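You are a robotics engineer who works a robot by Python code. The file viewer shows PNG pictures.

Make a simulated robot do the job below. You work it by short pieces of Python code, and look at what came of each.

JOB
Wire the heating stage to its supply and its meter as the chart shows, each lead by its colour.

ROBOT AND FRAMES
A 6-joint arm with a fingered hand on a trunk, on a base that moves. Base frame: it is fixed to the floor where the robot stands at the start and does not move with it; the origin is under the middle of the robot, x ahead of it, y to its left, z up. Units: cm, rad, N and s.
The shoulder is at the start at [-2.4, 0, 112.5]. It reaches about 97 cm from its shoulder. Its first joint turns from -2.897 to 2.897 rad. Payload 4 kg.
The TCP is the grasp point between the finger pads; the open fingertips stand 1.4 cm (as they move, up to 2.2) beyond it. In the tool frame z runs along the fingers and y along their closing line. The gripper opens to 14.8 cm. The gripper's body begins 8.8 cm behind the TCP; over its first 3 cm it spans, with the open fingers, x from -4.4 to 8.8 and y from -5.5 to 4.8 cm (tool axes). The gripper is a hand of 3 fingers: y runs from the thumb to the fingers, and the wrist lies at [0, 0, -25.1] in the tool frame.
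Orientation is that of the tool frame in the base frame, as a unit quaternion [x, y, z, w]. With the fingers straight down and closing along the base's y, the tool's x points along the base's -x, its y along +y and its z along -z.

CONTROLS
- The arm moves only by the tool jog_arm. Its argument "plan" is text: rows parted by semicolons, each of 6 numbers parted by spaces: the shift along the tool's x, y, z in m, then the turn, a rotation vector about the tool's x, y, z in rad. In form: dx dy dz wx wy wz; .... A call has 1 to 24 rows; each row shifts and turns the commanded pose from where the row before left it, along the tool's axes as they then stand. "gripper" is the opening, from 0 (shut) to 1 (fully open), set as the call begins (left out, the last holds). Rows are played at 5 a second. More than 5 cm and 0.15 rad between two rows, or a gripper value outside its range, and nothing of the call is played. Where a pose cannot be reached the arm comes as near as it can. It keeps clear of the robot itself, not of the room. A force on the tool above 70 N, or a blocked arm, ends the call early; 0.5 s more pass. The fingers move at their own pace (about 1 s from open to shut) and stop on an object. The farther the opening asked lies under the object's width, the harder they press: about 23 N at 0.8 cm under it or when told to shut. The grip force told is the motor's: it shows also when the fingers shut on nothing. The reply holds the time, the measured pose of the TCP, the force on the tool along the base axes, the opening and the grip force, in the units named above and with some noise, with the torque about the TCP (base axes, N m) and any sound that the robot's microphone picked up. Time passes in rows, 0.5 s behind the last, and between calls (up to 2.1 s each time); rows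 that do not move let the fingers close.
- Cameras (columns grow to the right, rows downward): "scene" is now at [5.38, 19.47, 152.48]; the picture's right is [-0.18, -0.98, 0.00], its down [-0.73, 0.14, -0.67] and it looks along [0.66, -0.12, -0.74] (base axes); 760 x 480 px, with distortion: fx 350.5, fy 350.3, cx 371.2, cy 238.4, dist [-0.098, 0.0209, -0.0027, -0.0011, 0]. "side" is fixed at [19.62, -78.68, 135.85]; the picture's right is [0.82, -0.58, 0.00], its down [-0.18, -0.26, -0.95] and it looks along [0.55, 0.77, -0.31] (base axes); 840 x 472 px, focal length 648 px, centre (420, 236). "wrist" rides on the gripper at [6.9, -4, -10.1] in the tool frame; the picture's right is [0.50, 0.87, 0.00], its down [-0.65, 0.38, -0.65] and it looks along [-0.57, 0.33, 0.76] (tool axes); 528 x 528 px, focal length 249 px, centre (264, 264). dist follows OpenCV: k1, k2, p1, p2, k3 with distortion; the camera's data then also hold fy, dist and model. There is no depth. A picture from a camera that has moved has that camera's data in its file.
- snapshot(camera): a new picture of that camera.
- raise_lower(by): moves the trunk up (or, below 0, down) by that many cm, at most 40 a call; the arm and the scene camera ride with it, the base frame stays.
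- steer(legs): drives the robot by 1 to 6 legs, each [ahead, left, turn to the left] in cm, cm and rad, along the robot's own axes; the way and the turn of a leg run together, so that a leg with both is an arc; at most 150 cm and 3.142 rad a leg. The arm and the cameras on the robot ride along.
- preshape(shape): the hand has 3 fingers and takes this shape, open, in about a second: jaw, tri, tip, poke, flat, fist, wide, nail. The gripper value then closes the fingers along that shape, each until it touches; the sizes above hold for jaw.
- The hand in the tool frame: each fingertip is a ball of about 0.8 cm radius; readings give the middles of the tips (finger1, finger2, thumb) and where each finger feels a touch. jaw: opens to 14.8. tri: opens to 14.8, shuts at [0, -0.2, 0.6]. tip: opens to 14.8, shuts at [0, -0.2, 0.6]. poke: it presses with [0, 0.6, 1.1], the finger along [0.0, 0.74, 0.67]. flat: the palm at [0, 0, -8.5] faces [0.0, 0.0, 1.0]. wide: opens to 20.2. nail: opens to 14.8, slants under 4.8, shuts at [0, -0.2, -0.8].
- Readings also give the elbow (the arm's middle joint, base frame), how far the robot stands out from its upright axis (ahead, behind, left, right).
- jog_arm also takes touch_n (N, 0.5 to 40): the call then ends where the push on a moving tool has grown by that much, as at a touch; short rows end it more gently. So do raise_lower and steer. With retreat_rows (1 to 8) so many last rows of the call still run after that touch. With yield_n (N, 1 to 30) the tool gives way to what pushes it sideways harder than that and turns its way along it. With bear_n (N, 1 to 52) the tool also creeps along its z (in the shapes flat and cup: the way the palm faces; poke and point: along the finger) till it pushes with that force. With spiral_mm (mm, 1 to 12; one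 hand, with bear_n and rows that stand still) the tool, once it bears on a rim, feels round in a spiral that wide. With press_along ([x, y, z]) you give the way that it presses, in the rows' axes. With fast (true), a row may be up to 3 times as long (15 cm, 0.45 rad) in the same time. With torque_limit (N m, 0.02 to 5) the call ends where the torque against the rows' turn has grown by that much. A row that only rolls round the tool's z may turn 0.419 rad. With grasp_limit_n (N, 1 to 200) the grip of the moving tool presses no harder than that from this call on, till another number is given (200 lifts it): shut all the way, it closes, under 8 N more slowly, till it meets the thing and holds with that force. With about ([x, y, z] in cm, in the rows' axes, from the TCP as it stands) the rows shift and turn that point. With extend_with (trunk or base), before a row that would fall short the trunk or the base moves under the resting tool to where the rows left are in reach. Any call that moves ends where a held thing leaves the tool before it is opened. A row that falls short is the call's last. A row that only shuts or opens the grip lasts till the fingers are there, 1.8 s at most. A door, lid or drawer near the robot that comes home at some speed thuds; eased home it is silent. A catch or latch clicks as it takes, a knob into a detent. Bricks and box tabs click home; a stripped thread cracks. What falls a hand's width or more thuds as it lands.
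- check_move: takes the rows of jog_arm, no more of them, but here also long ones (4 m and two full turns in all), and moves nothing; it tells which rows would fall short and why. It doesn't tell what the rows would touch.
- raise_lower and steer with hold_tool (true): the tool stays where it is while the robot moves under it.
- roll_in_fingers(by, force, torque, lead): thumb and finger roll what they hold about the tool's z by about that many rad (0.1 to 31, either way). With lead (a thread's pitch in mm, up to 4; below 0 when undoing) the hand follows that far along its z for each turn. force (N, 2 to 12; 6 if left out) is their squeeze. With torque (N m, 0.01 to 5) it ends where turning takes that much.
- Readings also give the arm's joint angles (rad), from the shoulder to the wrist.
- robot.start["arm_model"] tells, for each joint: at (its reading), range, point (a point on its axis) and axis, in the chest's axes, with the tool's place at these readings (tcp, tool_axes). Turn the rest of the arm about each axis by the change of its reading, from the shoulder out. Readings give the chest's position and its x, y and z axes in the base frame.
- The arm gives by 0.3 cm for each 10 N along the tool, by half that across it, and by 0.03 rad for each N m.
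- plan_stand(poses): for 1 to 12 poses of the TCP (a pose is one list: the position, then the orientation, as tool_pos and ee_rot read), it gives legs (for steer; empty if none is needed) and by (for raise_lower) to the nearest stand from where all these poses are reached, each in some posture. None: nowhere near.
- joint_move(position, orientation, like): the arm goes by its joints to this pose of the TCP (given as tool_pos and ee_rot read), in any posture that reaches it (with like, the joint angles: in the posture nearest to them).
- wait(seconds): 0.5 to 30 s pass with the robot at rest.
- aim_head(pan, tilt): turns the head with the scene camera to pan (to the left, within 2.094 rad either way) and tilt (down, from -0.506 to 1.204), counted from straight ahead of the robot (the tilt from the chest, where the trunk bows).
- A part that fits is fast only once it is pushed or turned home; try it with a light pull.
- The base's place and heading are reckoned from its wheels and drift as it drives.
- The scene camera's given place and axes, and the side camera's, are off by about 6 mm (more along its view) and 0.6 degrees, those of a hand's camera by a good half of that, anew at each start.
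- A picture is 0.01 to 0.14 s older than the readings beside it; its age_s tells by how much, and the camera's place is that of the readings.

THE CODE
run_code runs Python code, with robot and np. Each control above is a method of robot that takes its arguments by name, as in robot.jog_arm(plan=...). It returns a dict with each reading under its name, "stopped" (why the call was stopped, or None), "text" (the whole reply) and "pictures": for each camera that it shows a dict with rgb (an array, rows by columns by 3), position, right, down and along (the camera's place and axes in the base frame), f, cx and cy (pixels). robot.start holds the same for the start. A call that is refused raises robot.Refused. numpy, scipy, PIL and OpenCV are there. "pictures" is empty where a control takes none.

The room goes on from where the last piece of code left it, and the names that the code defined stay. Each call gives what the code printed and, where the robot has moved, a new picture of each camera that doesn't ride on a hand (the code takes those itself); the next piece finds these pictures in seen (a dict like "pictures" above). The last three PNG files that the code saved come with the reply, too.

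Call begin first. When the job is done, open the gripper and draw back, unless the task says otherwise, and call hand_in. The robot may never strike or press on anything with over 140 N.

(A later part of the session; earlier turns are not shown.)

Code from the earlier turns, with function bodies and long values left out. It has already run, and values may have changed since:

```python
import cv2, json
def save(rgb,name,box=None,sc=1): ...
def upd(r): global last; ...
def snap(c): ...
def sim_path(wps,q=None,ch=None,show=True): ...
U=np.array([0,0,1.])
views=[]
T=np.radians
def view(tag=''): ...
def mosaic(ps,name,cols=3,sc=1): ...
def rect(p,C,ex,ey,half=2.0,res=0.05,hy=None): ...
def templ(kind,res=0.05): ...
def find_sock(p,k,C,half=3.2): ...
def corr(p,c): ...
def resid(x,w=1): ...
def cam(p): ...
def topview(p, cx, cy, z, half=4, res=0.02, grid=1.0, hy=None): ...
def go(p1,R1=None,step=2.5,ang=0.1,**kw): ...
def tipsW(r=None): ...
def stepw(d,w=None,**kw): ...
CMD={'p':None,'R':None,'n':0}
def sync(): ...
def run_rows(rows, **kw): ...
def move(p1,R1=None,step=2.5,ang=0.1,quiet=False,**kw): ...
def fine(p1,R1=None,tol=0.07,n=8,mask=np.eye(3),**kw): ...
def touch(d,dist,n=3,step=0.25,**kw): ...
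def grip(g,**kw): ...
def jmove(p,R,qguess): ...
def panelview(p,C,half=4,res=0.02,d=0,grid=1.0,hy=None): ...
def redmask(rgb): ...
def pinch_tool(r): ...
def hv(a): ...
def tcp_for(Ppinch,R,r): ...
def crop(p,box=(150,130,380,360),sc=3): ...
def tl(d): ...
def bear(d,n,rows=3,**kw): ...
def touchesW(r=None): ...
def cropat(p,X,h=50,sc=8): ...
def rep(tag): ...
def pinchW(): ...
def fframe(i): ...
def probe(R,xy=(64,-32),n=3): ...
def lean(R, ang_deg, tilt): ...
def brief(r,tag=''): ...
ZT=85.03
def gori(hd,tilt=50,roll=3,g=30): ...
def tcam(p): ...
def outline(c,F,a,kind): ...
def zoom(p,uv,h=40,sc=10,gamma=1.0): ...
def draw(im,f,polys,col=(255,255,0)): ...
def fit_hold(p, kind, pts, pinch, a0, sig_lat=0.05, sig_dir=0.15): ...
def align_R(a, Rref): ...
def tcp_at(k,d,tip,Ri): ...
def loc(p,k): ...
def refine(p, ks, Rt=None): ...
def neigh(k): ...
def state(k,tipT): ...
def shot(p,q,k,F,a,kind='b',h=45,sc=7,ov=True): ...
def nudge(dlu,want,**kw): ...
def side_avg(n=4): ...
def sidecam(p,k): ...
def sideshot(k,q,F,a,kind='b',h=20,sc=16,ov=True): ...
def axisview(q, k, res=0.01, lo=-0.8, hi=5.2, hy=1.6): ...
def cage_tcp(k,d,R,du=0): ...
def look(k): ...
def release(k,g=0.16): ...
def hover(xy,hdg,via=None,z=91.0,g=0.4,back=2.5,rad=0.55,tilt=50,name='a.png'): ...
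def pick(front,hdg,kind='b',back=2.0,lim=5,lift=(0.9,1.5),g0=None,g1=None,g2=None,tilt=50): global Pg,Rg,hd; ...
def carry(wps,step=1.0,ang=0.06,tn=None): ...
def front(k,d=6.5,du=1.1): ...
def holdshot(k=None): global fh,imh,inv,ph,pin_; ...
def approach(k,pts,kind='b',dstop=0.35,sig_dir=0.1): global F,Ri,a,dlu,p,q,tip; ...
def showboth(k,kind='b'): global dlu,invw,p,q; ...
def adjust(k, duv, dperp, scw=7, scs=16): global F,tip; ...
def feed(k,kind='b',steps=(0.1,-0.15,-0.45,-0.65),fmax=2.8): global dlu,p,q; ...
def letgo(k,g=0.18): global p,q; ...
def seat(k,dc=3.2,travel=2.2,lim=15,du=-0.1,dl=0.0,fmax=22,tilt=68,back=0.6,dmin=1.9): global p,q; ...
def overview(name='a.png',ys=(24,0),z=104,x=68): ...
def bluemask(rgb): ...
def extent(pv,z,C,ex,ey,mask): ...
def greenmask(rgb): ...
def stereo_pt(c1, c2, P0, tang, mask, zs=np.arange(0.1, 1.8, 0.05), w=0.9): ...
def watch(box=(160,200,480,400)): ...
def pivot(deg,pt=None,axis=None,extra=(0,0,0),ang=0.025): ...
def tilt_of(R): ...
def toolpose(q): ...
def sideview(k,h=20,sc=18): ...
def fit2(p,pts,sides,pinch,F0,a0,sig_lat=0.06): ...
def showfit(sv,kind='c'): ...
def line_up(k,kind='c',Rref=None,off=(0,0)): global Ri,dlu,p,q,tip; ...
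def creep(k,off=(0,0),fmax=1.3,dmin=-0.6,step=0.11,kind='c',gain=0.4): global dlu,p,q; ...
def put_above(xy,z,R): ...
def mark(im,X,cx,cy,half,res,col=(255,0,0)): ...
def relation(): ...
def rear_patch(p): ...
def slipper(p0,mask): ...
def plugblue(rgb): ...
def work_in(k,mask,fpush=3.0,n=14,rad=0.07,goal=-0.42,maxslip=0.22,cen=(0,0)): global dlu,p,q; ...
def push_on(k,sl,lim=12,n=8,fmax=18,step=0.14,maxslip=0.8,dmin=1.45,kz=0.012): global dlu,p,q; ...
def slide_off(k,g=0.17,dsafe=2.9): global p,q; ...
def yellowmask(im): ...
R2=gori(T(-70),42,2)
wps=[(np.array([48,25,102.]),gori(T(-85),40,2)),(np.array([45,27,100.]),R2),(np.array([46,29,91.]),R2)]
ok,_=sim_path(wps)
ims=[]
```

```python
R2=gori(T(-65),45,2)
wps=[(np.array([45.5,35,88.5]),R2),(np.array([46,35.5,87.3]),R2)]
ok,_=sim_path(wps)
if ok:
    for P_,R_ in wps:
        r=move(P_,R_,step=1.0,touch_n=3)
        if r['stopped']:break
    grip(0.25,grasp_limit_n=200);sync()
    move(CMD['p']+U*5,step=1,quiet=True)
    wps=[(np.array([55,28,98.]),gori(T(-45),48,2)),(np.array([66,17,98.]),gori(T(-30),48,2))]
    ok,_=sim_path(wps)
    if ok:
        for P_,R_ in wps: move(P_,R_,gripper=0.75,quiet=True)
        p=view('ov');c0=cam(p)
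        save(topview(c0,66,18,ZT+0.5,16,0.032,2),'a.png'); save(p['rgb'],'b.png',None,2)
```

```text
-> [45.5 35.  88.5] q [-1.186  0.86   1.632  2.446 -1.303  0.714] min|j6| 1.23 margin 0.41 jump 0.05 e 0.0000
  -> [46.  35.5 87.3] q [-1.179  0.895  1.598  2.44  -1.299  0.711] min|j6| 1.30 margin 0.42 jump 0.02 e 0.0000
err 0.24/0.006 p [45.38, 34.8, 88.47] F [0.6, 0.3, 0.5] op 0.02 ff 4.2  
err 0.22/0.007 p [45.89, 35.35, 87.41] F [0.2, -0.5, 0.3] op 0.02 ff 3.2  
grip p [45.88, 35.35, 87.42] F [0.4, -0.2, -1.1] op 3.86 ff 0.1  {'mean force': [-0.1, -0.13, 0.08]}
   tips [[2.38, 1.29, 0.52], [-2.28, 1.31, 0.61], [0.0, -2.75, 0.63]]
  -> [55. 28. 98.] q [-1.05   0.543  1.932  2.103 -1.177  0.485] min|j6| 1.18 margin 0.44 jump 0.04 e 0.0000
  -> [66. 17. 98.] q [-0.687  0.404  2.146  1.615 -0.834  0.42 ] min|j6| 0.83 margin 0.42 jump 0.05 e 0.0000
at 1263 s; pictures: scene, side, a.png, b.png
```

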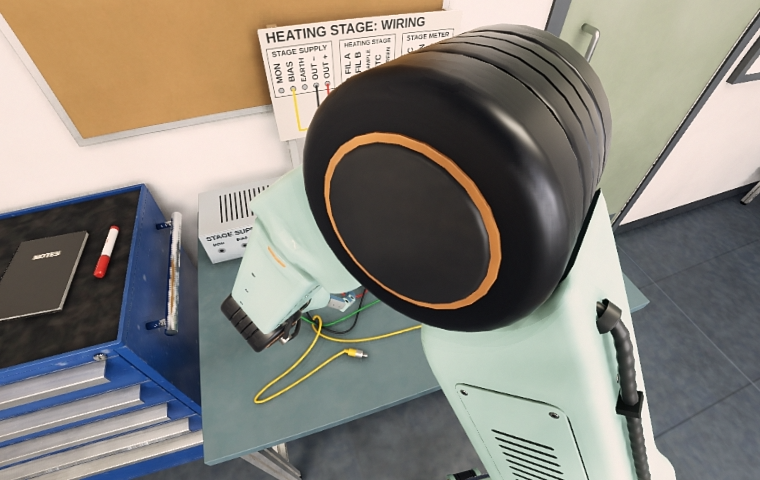

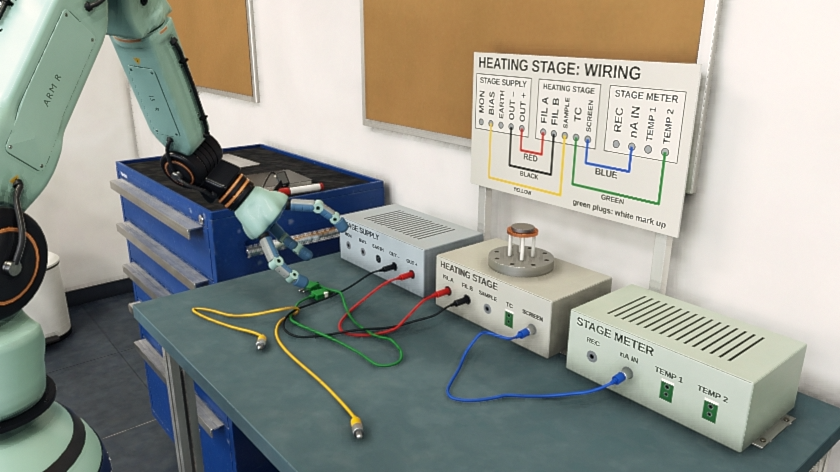

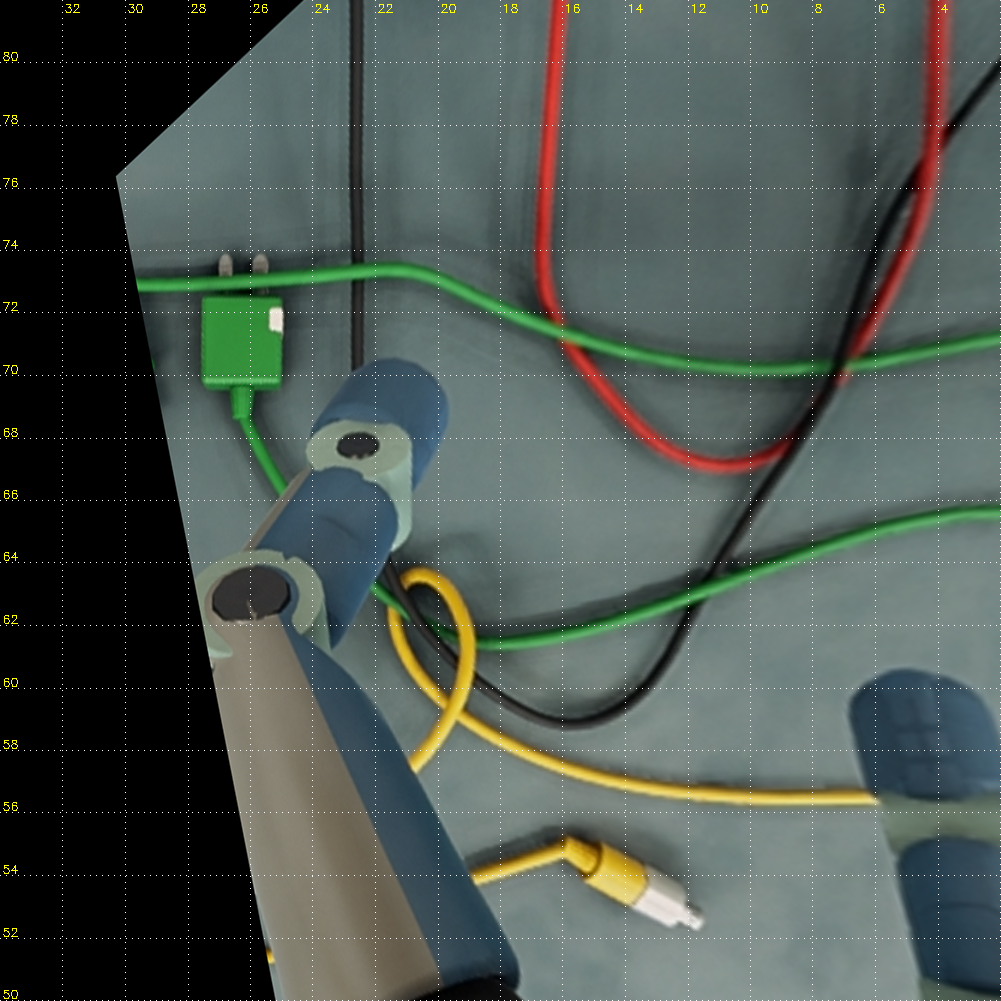

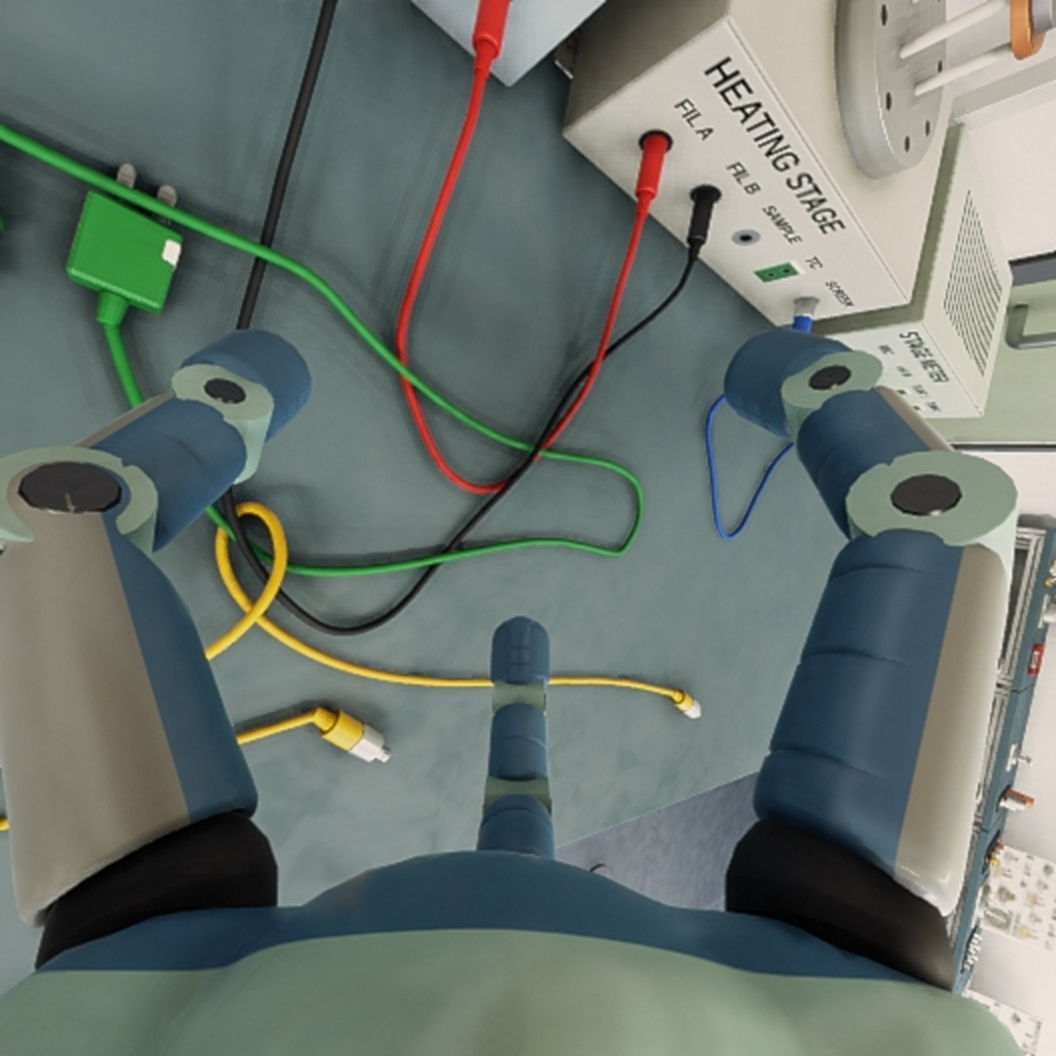

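```python
cc=hover((62,20.5),-30,z=92,back=0.0,rad=0.6,g=0.5,tilt=45)
p=views[-1];save(p['rgb'],'b.png',None,2)
```

```text
-> [62.  20.5 96. ] q [-0.791  0.428  2.171  1.681 -0.836  0.487] min|j6| 0.84 margin 0.40 jump 0.03 e 0.0000
  -> [62.  20.5 92. ] q [-0.782  0.527  2.168  1.585 -0.825  0.617] min|j6| 0.83 margin 0.39 jump 0.04 e 0.0000
 p [62.05, 20.46, 91.91] F [-0.5, -0.5, 0.0] op 7.26 ff 0.1
at 1266 s; pictures: scene, side, a.png, b.png
```

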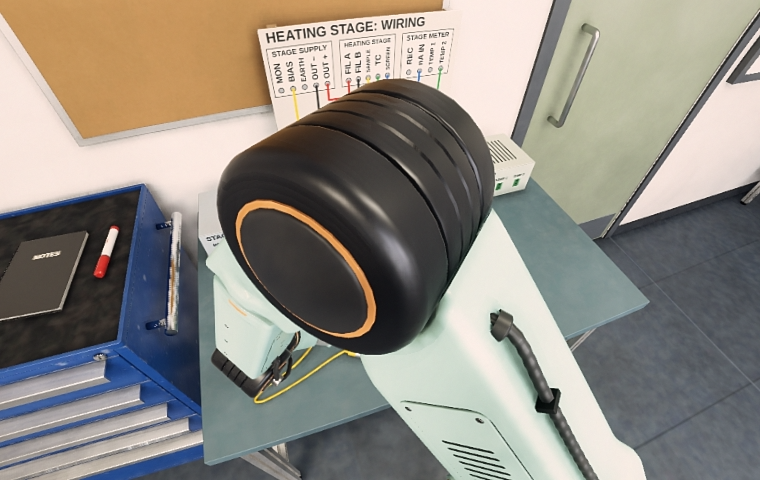

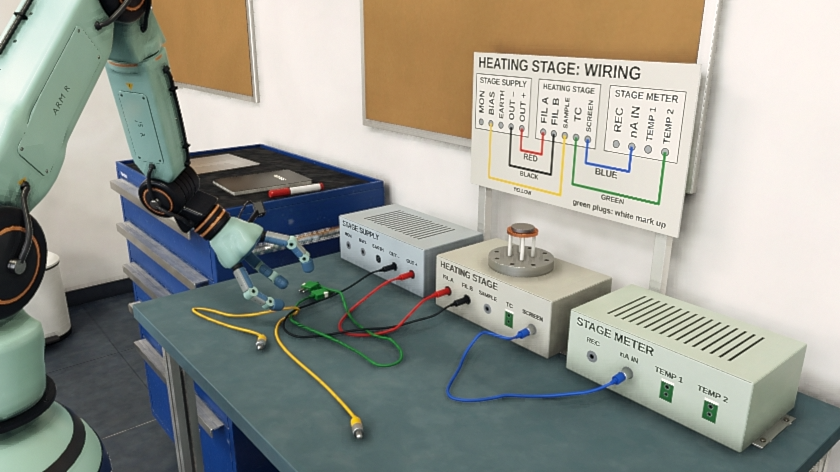

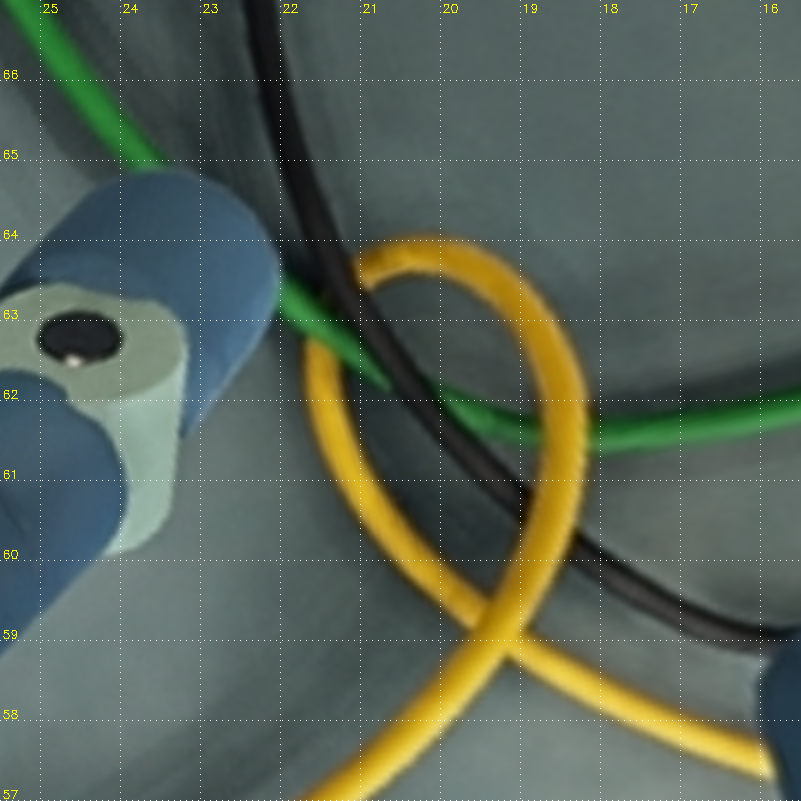

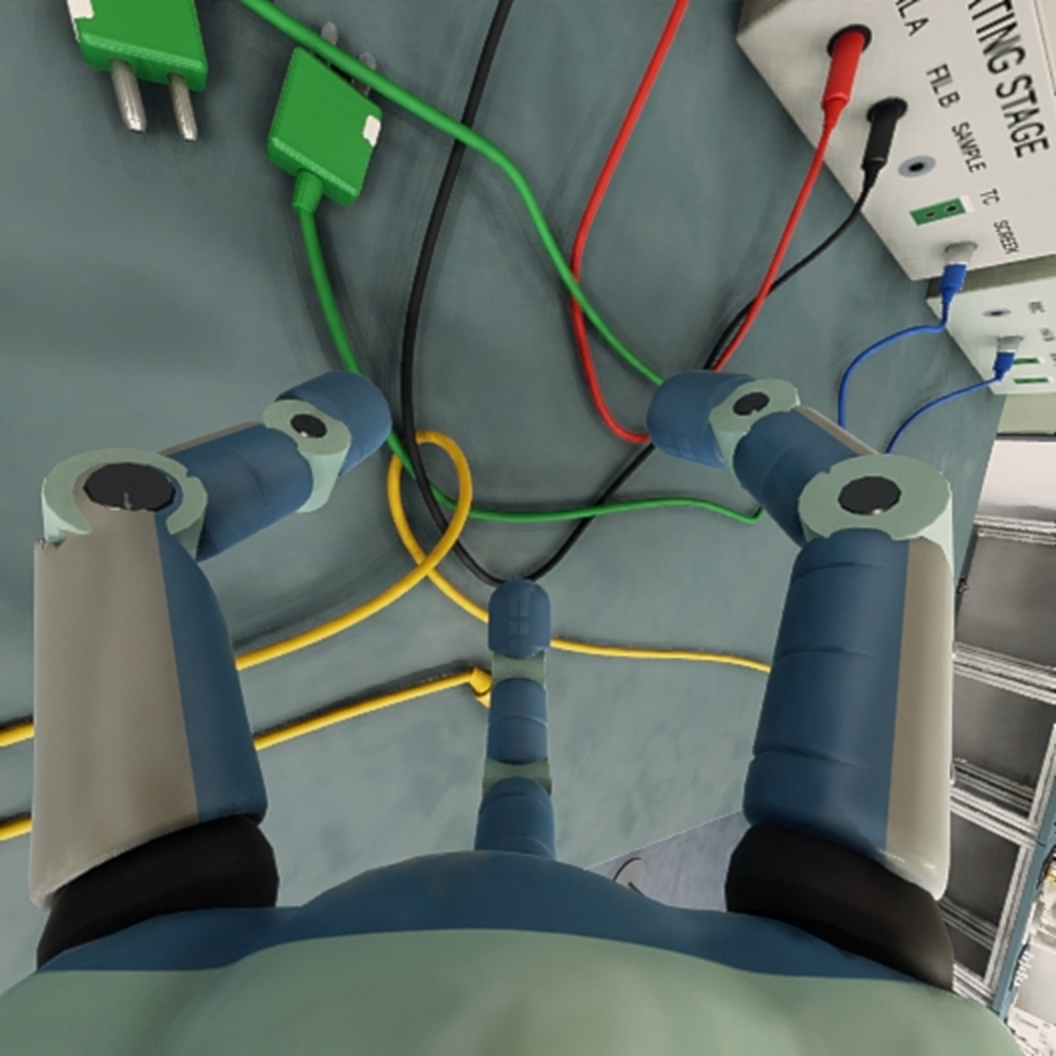

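```python
move(CMD['p']+np.array([0,-5.,0.5]),gripper=0.7,quiet=True);cb=cam(view('st'))
print(cc['position'],cb['position'])
for xy,t in [((63.6,19.4),50),((62.8,18.7),20),((62,18.4),0),((61,18.5),-10),((60,18.8),-20),((58.2,19.8),-42)]:
    print(xy,stereo_pt(cc,cb,xy,T(t),yellowmask,zs=np.arange(0.1,2.8,0.05),w=0.9))
for xy,t in [((66,24.8),35),((67.5,25.7),30)]:
    print('G',xy,stereo_pt(cc,cb,xy,T(t),greenmask,zs=np.arange(0.1,2.8,0.05),w=0.9))
save(topview(cb,62,20.5,ZT+1.2,5,0.0125),'a.png')
```

```text
[ 61.555  28.002 102.596] [ 61.539  23.192 103.232]
(63.6, 19.4) None
(62.8, 18.7) (array([62.527, 19.449,  2.2  ]), np.float64(0.7165616104203296))
(62, 18.4) (array([62.   , 19.132,  1.65 ]), np.float64(0.672511065319779))
(61, 18.5) (array([61.131, 19.242,  1.9  ]), np.float64(0.7427855661946885))
(60, 18.8) (array([60.264, 19.526,  2.1  ]), np.float64(0.7454843502626842))
(58.2, 19.8) (array([58.737, 20.397,  2.1  ]), np.float64(0.5964384302805187))
G (66, 24.8) (array([66.   , 24.799,  1.25 ]), np.float64(0.6607202816746787))
G (67.5, 25.7) (array([67.494, 25.711,  1.15 ]), np.float64(0.7110017164028499))
at 1267 s; pictures: scene, side, a.png
```

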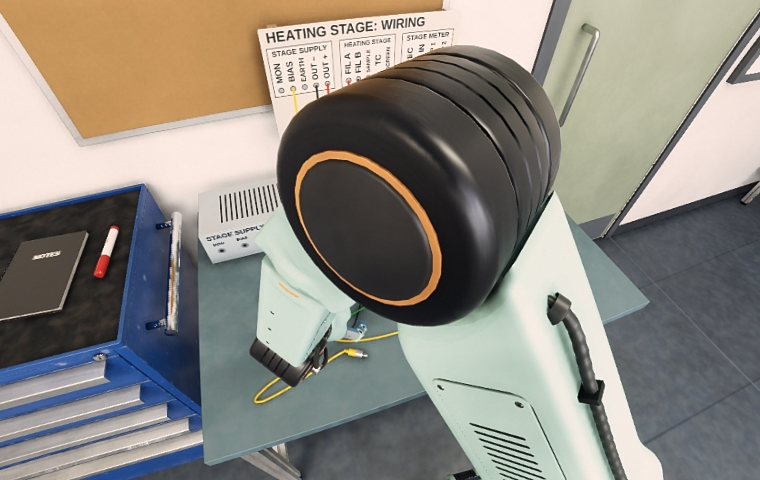

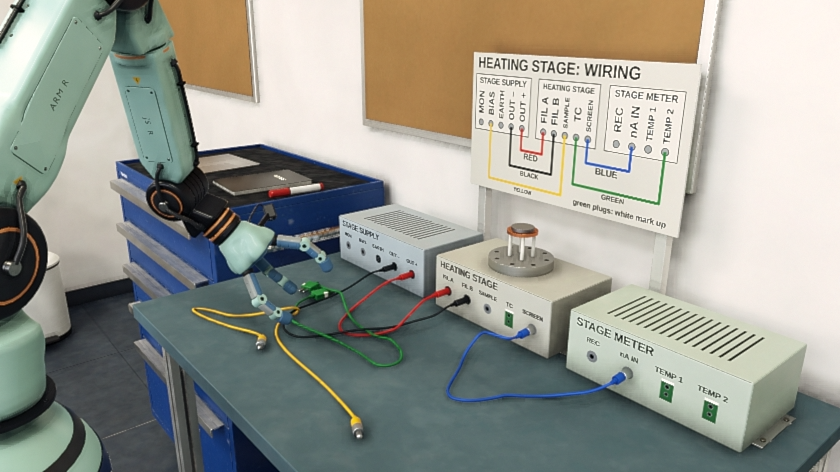

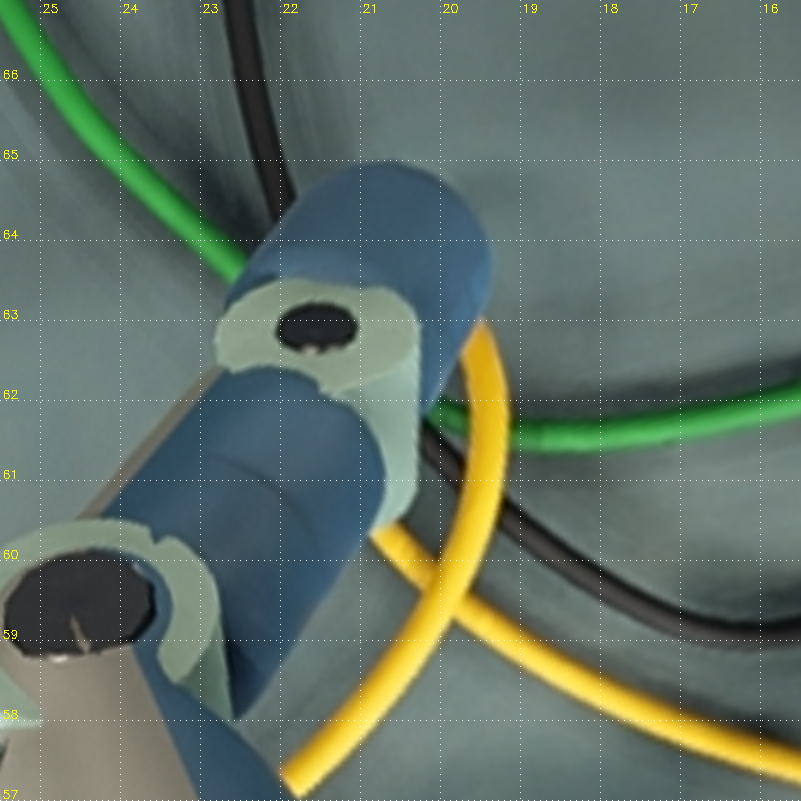

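```python
for xy,t in [((62,19.8),0),((61,19.9),-10),((58.2,21.5),-42),((57,22.7),-45)]:
    print(xy,stereo_pt(cc,cb,xy,T(t),yellowmask,zs=np.arange(2.0,4.5,0.05),w=0.7))
def airpinch(P,hdg,tilt=45,g0=0.16,lim=8,via=None):
    Rg=gori(T(hdg),tilt,0)
    Pg=np.array(P,float)-Rg@np.array([0,0,0.6])
    wps=(via or [])+[(Pg+U*3.5,Rg),(Pg,Rg)]
    ok,_=sim_path(wps)
    if not ok: print('NOT OK');return
    for P_,R_ in wps[:-1]: move(P_,R_,gripper=g0,quiet=True,grasp_limit_n=200)
    ims=[crop(snap('wrist'),(160,140,360,340),3)]
    move(Pg,Rg,step=0.6,touch_n=4)
    ims.append(crop(snap('wrist'),(160,140,360,340),3))
    mosaic(ims,'a.png',2)
airpinch((60.3,20.15,88.15),-15,tilt=42)
```

```text
(62, 19.8) (array([62.   , 19.805,  3.   ]), np.float64(0.5642098775471858))
(61, 19.9) (array([60.995, 19.869,  3.05 ]), np.float64(0.5682626578088608))
(58.2, 21.5) (array([58.109, 21.399,  2.55 ]), np.float64(0.4332555198418725))
(57, 22.7) None
  -> [59.912 20.254 92.096] q [-0.754  0.441  2.317  1.343 -0.706  0.592] min|j6| 0.71 margin 0.25 jump 0.02 e 0.0000
  -> [59.912 20.254 88.596] q [-0.746  0.542  2.306  1.236 -0.729  0.725] min|j6| 0.71 margin 0.25 jump 0.05 e 0.0000
err 0.12/0.002 p [60.03, 20.25, 88.56] F [-0.1, 0.2, 0.5] op 2.37 ff 0.0
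at 1270 s; pictures: scene, side, a.png
```

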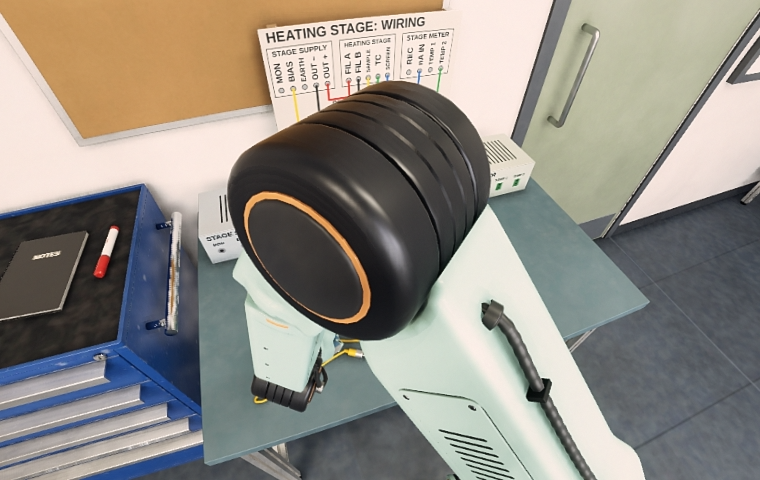

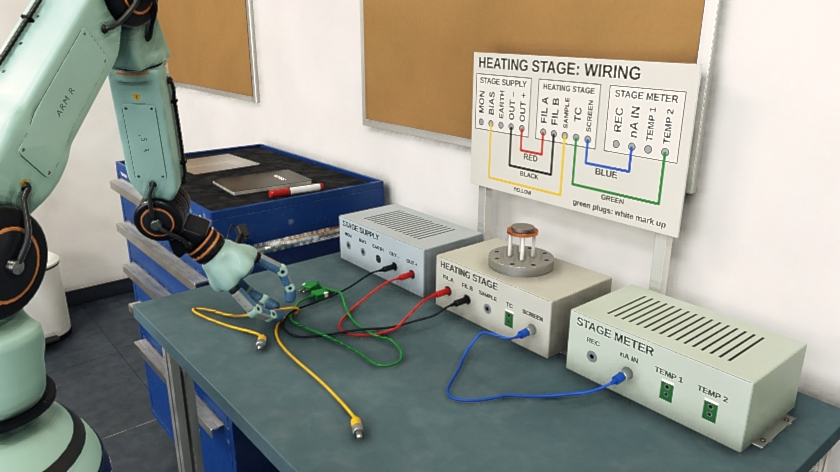

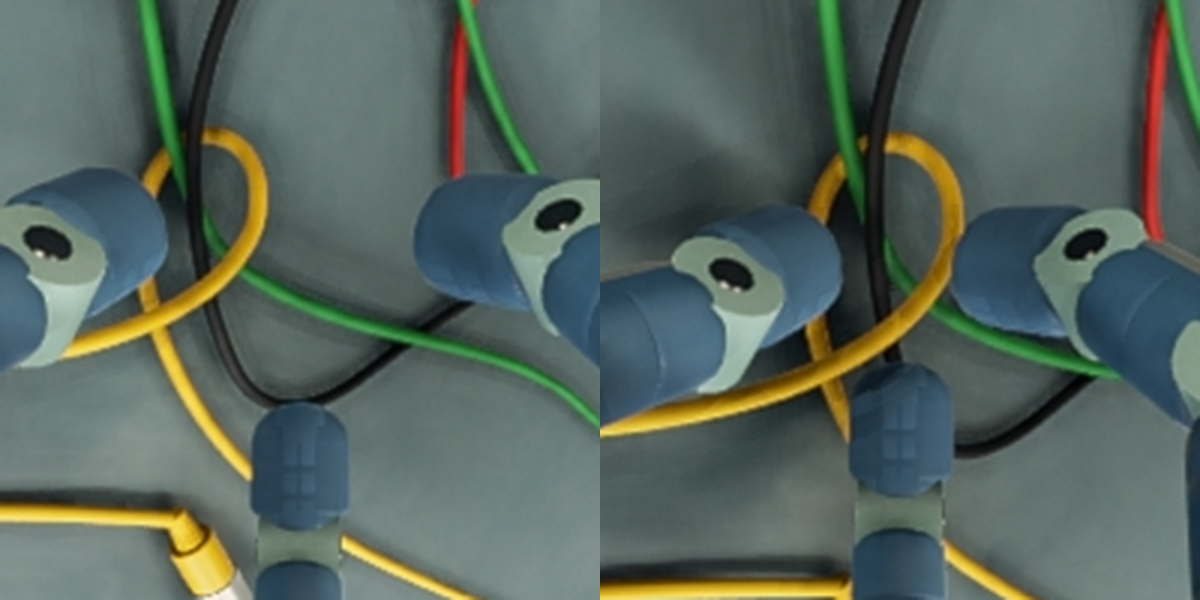

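```python
move(CMD['p']+np.array([0,-0.15,-0.1]),quiet=True)
run_rows([[0]*6]*6,gripper=0.001,grasp_limit_n=10);rep('closed')
ims=[crop(snap('wrist'),(160,140,360,340),3)]
r=move(CMD['p']+np.array([1.5,0,5]),step=0.8,touch_n=3)
ims.append(crop(snap('wrist'),(160,140,360,340),3));mosaic(ims,'a.png',2)
```

```text
closed z 88.45 op 0.00 ff 10.1 F [-0.47, -0.45, 0.21] 
    tips [[0.43, 0.38, 0.76], [-0.65, 0.51, 0.81], [-0.02, -0.48, 0.75]] 
    touch None 
    W [None, None, None] tipz [88.261 87.642 87.72 ]
err 0.09/0.006 p [61.53, 20.12, 93.49] F [0.1, -0.4, 0.4] op 0.0 ff 9.8
at 1276 s; pictures: scene, side, a.png
```

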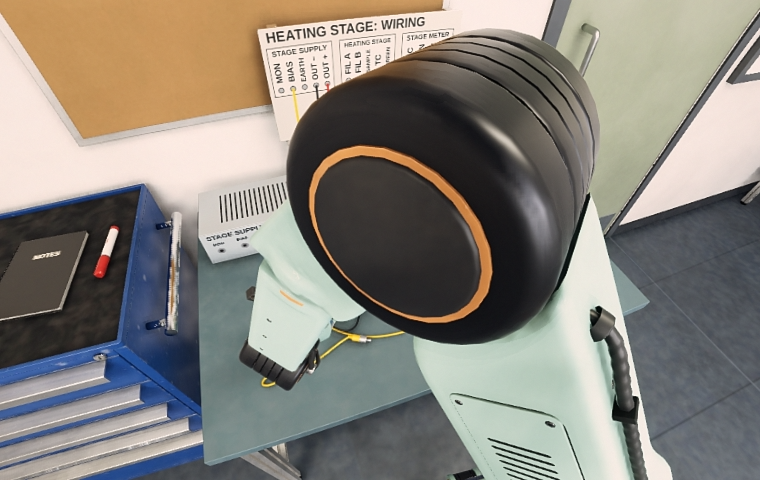

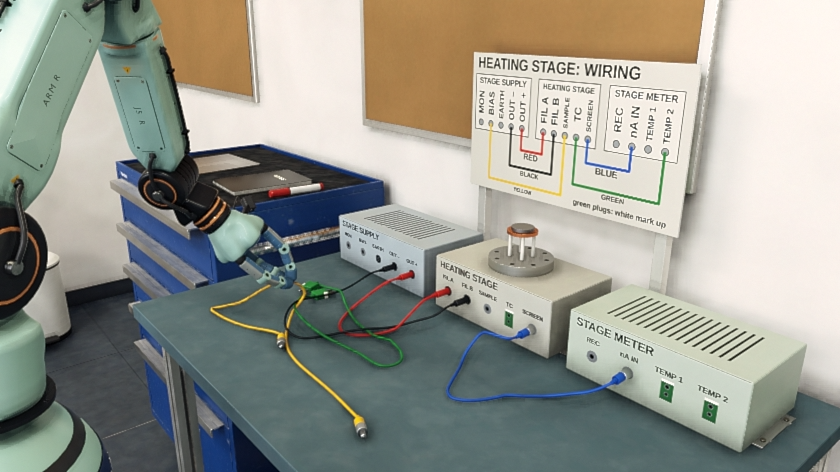

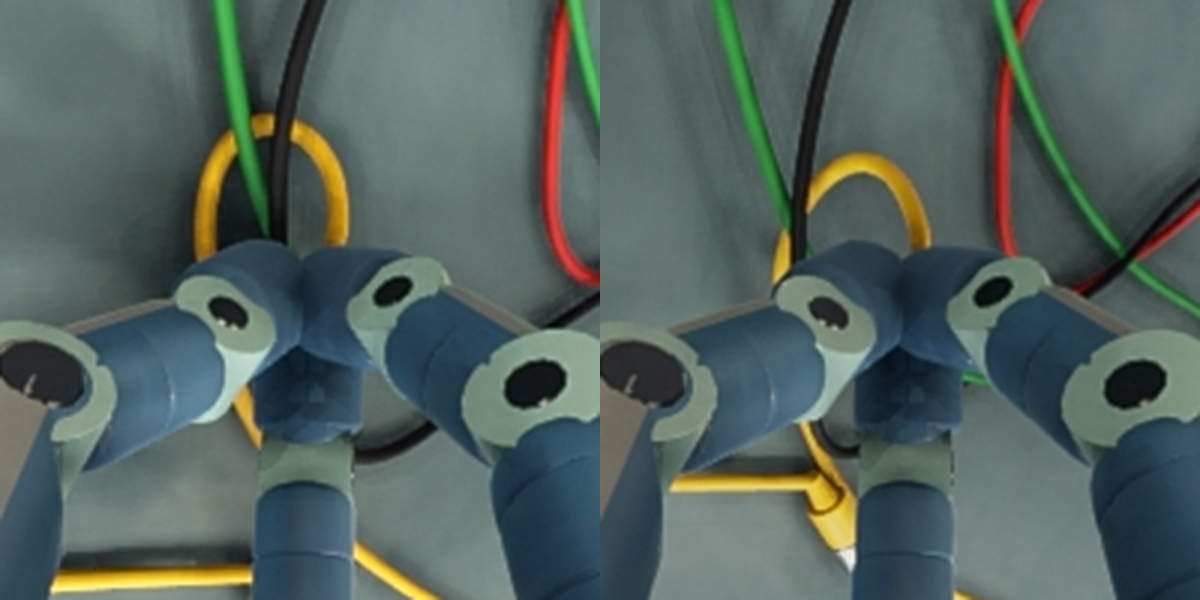

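```python
def sidecrop(box=(150,120,470,460),s=2.0):
    im=snap('side')['rgb'][box[1]:box[3],box[0]:box[2]];return cv2.resize(im,None,fx=s,fy=s,interpolation=cv2.INTER_CUBIC)
wps=[(np.array([65,20,100.]),gori(T(-20),50,0)),(np.array([68,20,107.]),gori(T(-25),60,0)),(np.array([70,20,114.]),gori(T(-30),70,0))]
ok,_=sim_path(wps);ims=[]
if ok:
    for P_,R_ in wps:
        r=move(P_,R_,step=1.0,touch_n=3)
        ims.append(sidecrop(s=1.6))
        if r['stopped']:break
    mosaic(ims,'a.png',3)
```

```text
-> [ 65.  20. 100.] q [-0.748  0.352  2.193  1.526 -0.827  0.371] min|j6| 0.71 margin 0.30 jump 0.03 e 0.0000
  -> [ 68.  20. 107.] q [-0.779  0.328  2.086  1.575 -1.023  0.3  ] min|j6| 0.86 margin 0.39 jump 0.03 e 0.0000
  -> [ 70.  20. 114.] q [-0.807  0.326  1.971  1.578 -1.224  0.24 ] min|j6| 1.06 margin 0.50 jump 0.04 e 0.0000
err 0.11/0.004 p [65.09, 19.95, 100.03] F [-0.5, 0.6, 0.3] op 0.0 ff 9.9  
err 0.19/0.004 p [67.99, 19.85, 106.89] F [-1.3, 0.4, -0.8] op 0.0 ff 9.7  
err 0.15/0.005 p [70.1, 20.01, 113.89] F [-0.5, -1.1, -0.1] op 0.0 ff 10.1
at 1287 s; pictures: scene, side, a.png
```

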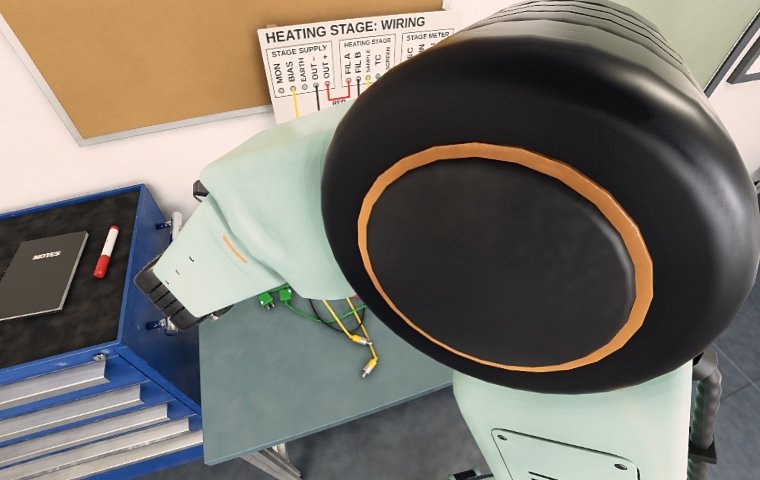

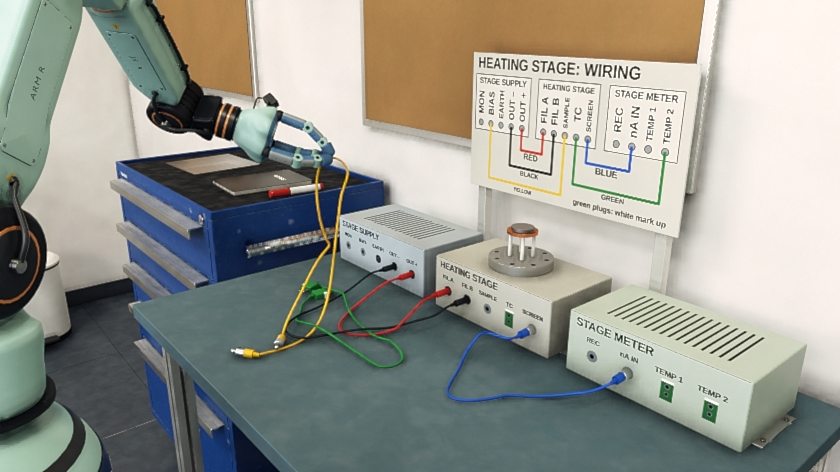

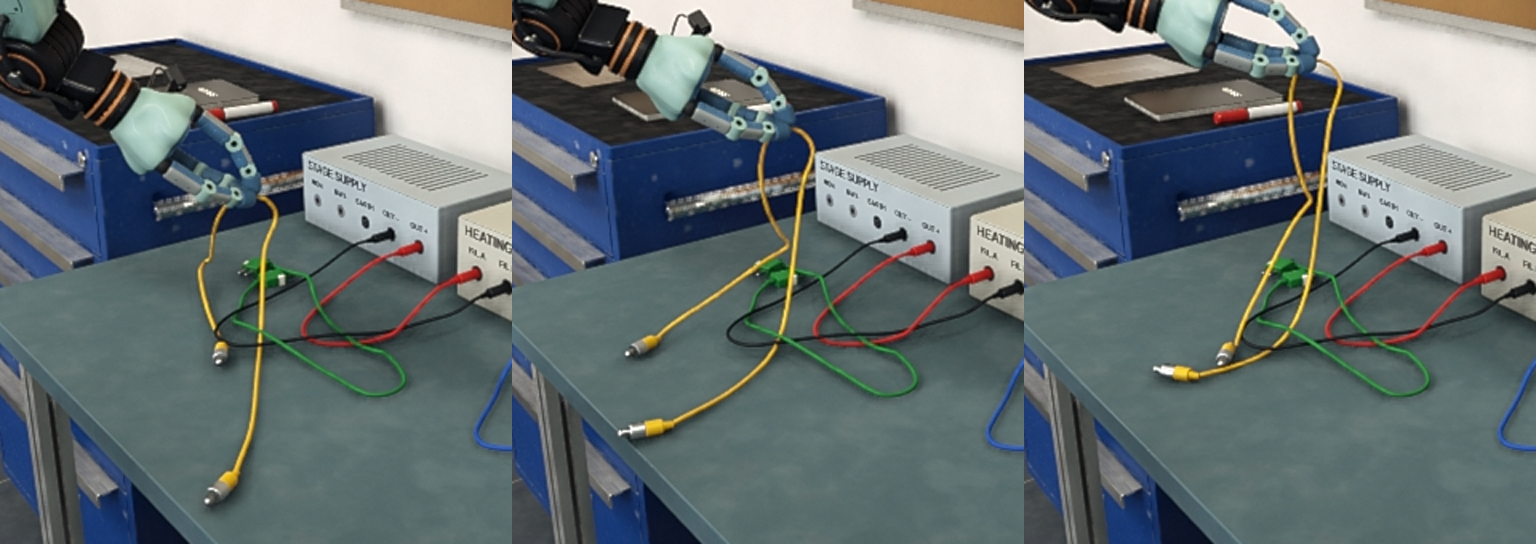

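```python
wps=[(np.array([70,18,122.]),gori(T(-30),78,0)),(np.array([68,17,128.]),gori(T(-30),84,0)),(np.array([67,17,133.]),gori(T(-30),88,0))]
ok,_=sim_path(wps);ims=[]
if ok:
    for P_,R_ in wps:
        r=move(P_,R_,step=1.0,touch_n=3)
        ims.append(sidecrop((220,220,420,400),s=3.4))
        if r['stopped']:break
    mosaic(ims,'a.png',2)
```

```text
-> [ 70.  18. 122.] q [-0.807  0.213  1.984  1.5   -1.313  0.167] min|j6| 1.24 margin 0.58 jump 0.02 e 0.0000
  -> [ 68.  17. 128.] q [-0.844  0.115  2.014  1.451 -1.402  0.112] min|j6| 1.33 margin 0.55 jump 0.02 e 0.0000
  -> [ 67.  17. 133.] q [-0.875  0.058  1.987  1.421 -1.457  0.033] min|j6| 1.42 margin 0.55 jump 0.02 e 0.0000
err 0.15/0.006 p [69.92, 17.99, 122.13] F [-0.5, 0.0, -0.6] op 0.0 ff 10.0  
err 0.13/0.004 p [67.95, 17.06, 128.1] F [-0.7, 0.0, -1.2] op 0.0 ff 9.6  
err 0.13/0.002 p [67.02, 17.12, 132.96] F [0.7, 0.1, 0.0] op 0.0 ff 10.5
at 1297 s; pictures: scene, side, a.png
```

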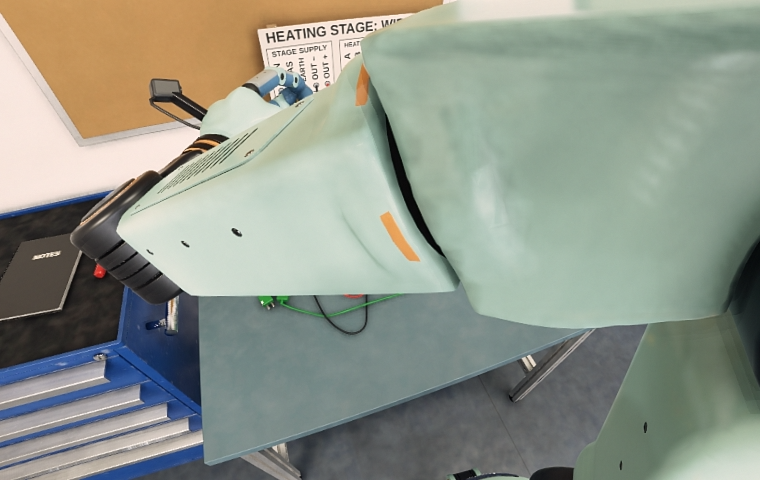

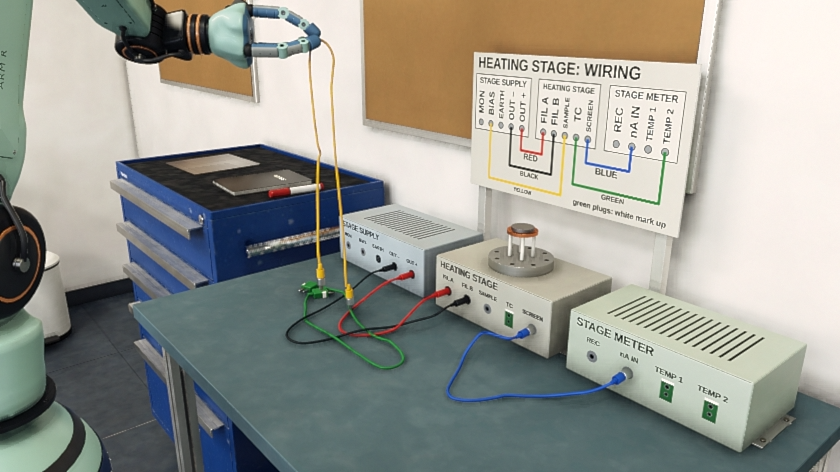

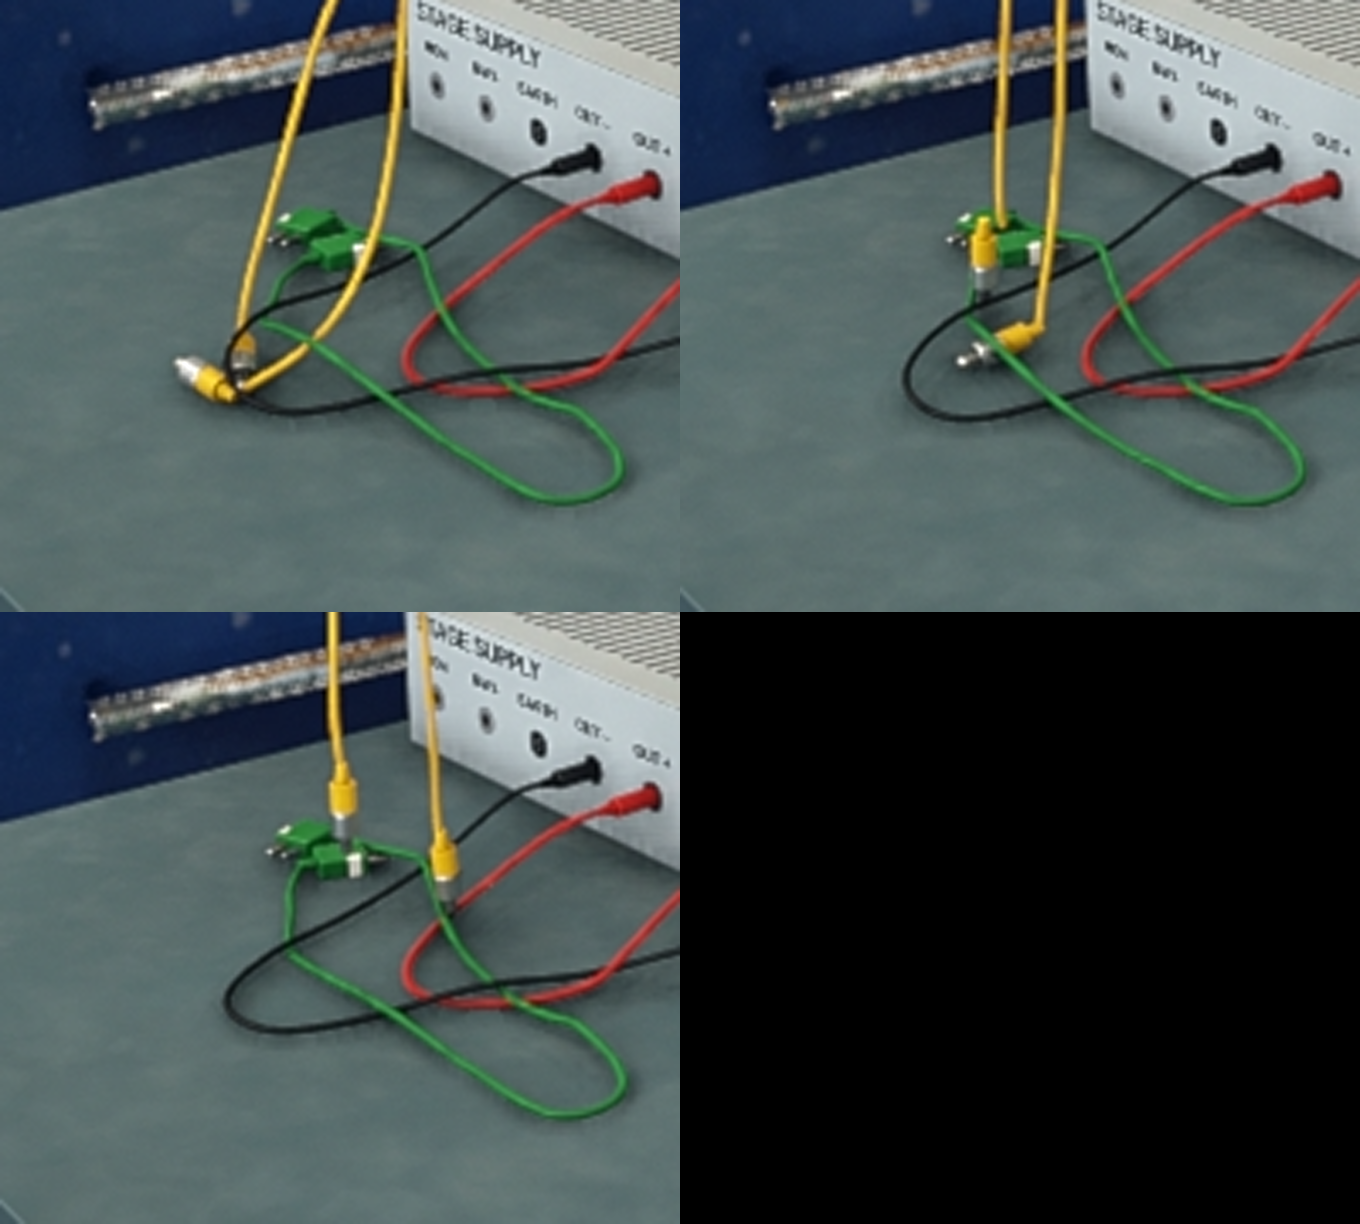

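```python
wps=[(np.array([66,12,137.]),gori(T(-40),88,0)),(np.array([58,-5,137.]),gori(T(-75),85,0)),(np.array([55,-14,135.]),gori(T(-80),80,0)),(np.array([55,-13,129.]),gori(T(-80),75,0)),
     (np.array([54,-5,122.]),gori(T(-70),70,0)),(np.array([53,7,112.]),gori(T(-60),60,0)),(np.array([52,19,100.]),gori(T(-55),52,0)),(np.array([51,29,88.5]),gori(T(-50),45,0))]
ok,_=sim_path(wps);ims=[]
if ok:
    for i,(P_,R_) in enumerate(wps[:5]):
        r=move(P_,R_,step=0.9,ang=0.05)
        if i==2: upd(robot.wait(seconds=4))
        if i>=2: ims.append(sidecrop((150,250,470,470),s=2.3))
        if r['stopped']:break
    mosaic(ims,'a.png',2)
```

```text
-> [ 66.  12. 137.] q [-0.831  0.013  1.913  1.494 -1.557 -0.08 ] min|j6| 1.48 margin 0.45 jump 0.02 e 0.0000
  -> [ 58.  -5. 137.] q [-0.565 -0.059  1.935  1.713 -1.834 -0.063] min|j6| 1.59 margin 0.17 jump 0.03 e 0.0000
  -> [ 55. -14. 135.] q [-0.338 -0.183  2.055  1.757 -1.66  -0.071] min|j6| 1.66 margin 0.19 jump 0.04 e 0.0000
  -> [ 55. -13. 129.] q [-0.347 -0.137  2.125  1.843 -1.6    0.049] min|j6| 1.60 margin 0.36 jump 0.02 e 0.0000
  -> [ 54.  -5. 122.] q [-0.587 -0.099  2.26   1.928 -1.561  0.225] min|j6| 1.56 margin 0.31 jump 0.03 e 0.0000
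  -> [ 53.   7. 112.] q [-0.847  0.095  2.264  2.072 -1.425  0.417] min|j6| 1.42 margin 0.29 jump 0.03 e 0.0000
  -> [ 52.  19. 100.] q [-1.001  0.435  2.111  2.153 -1.255  0.582] min|j6| 1.25 margin 0.31 jump 0.03 e 0.0000
  -> [51.  29.  88.5] q [-1.081  0.744  1.892  2.173 -1.101  0.633] min|j6| 1.10 margin 0.47 jump 0.03 e 0.0000
err 0.10/0.003 p [65.96, 11.95, 136.92] F [0.8, 0.1, -0.5] op 0.0 ff 9.9  
err 0.07/0.004 p [58.03, -4.94, 137.03] F [0.0, 0.2, -0.6] op 0.0 ff 10.3  
err 0.24/0.009 p [55.11, -14.03, 135.21] F [-0.1, -0.8, 0.1] op 0.0 ff 10.1  
err 0.07/0.007 p [54.96, -13.01, 128.94] F [-0.8, -0.2, 0.1] op 0.0 ff 9.5  
err 0.12/0.005 p [53.94, -5.07, 121.92] F [0.0, -0.1, -0.1] op 0.0 ff 9.7
at 1317 s; pictures: scene, side, a.png
```

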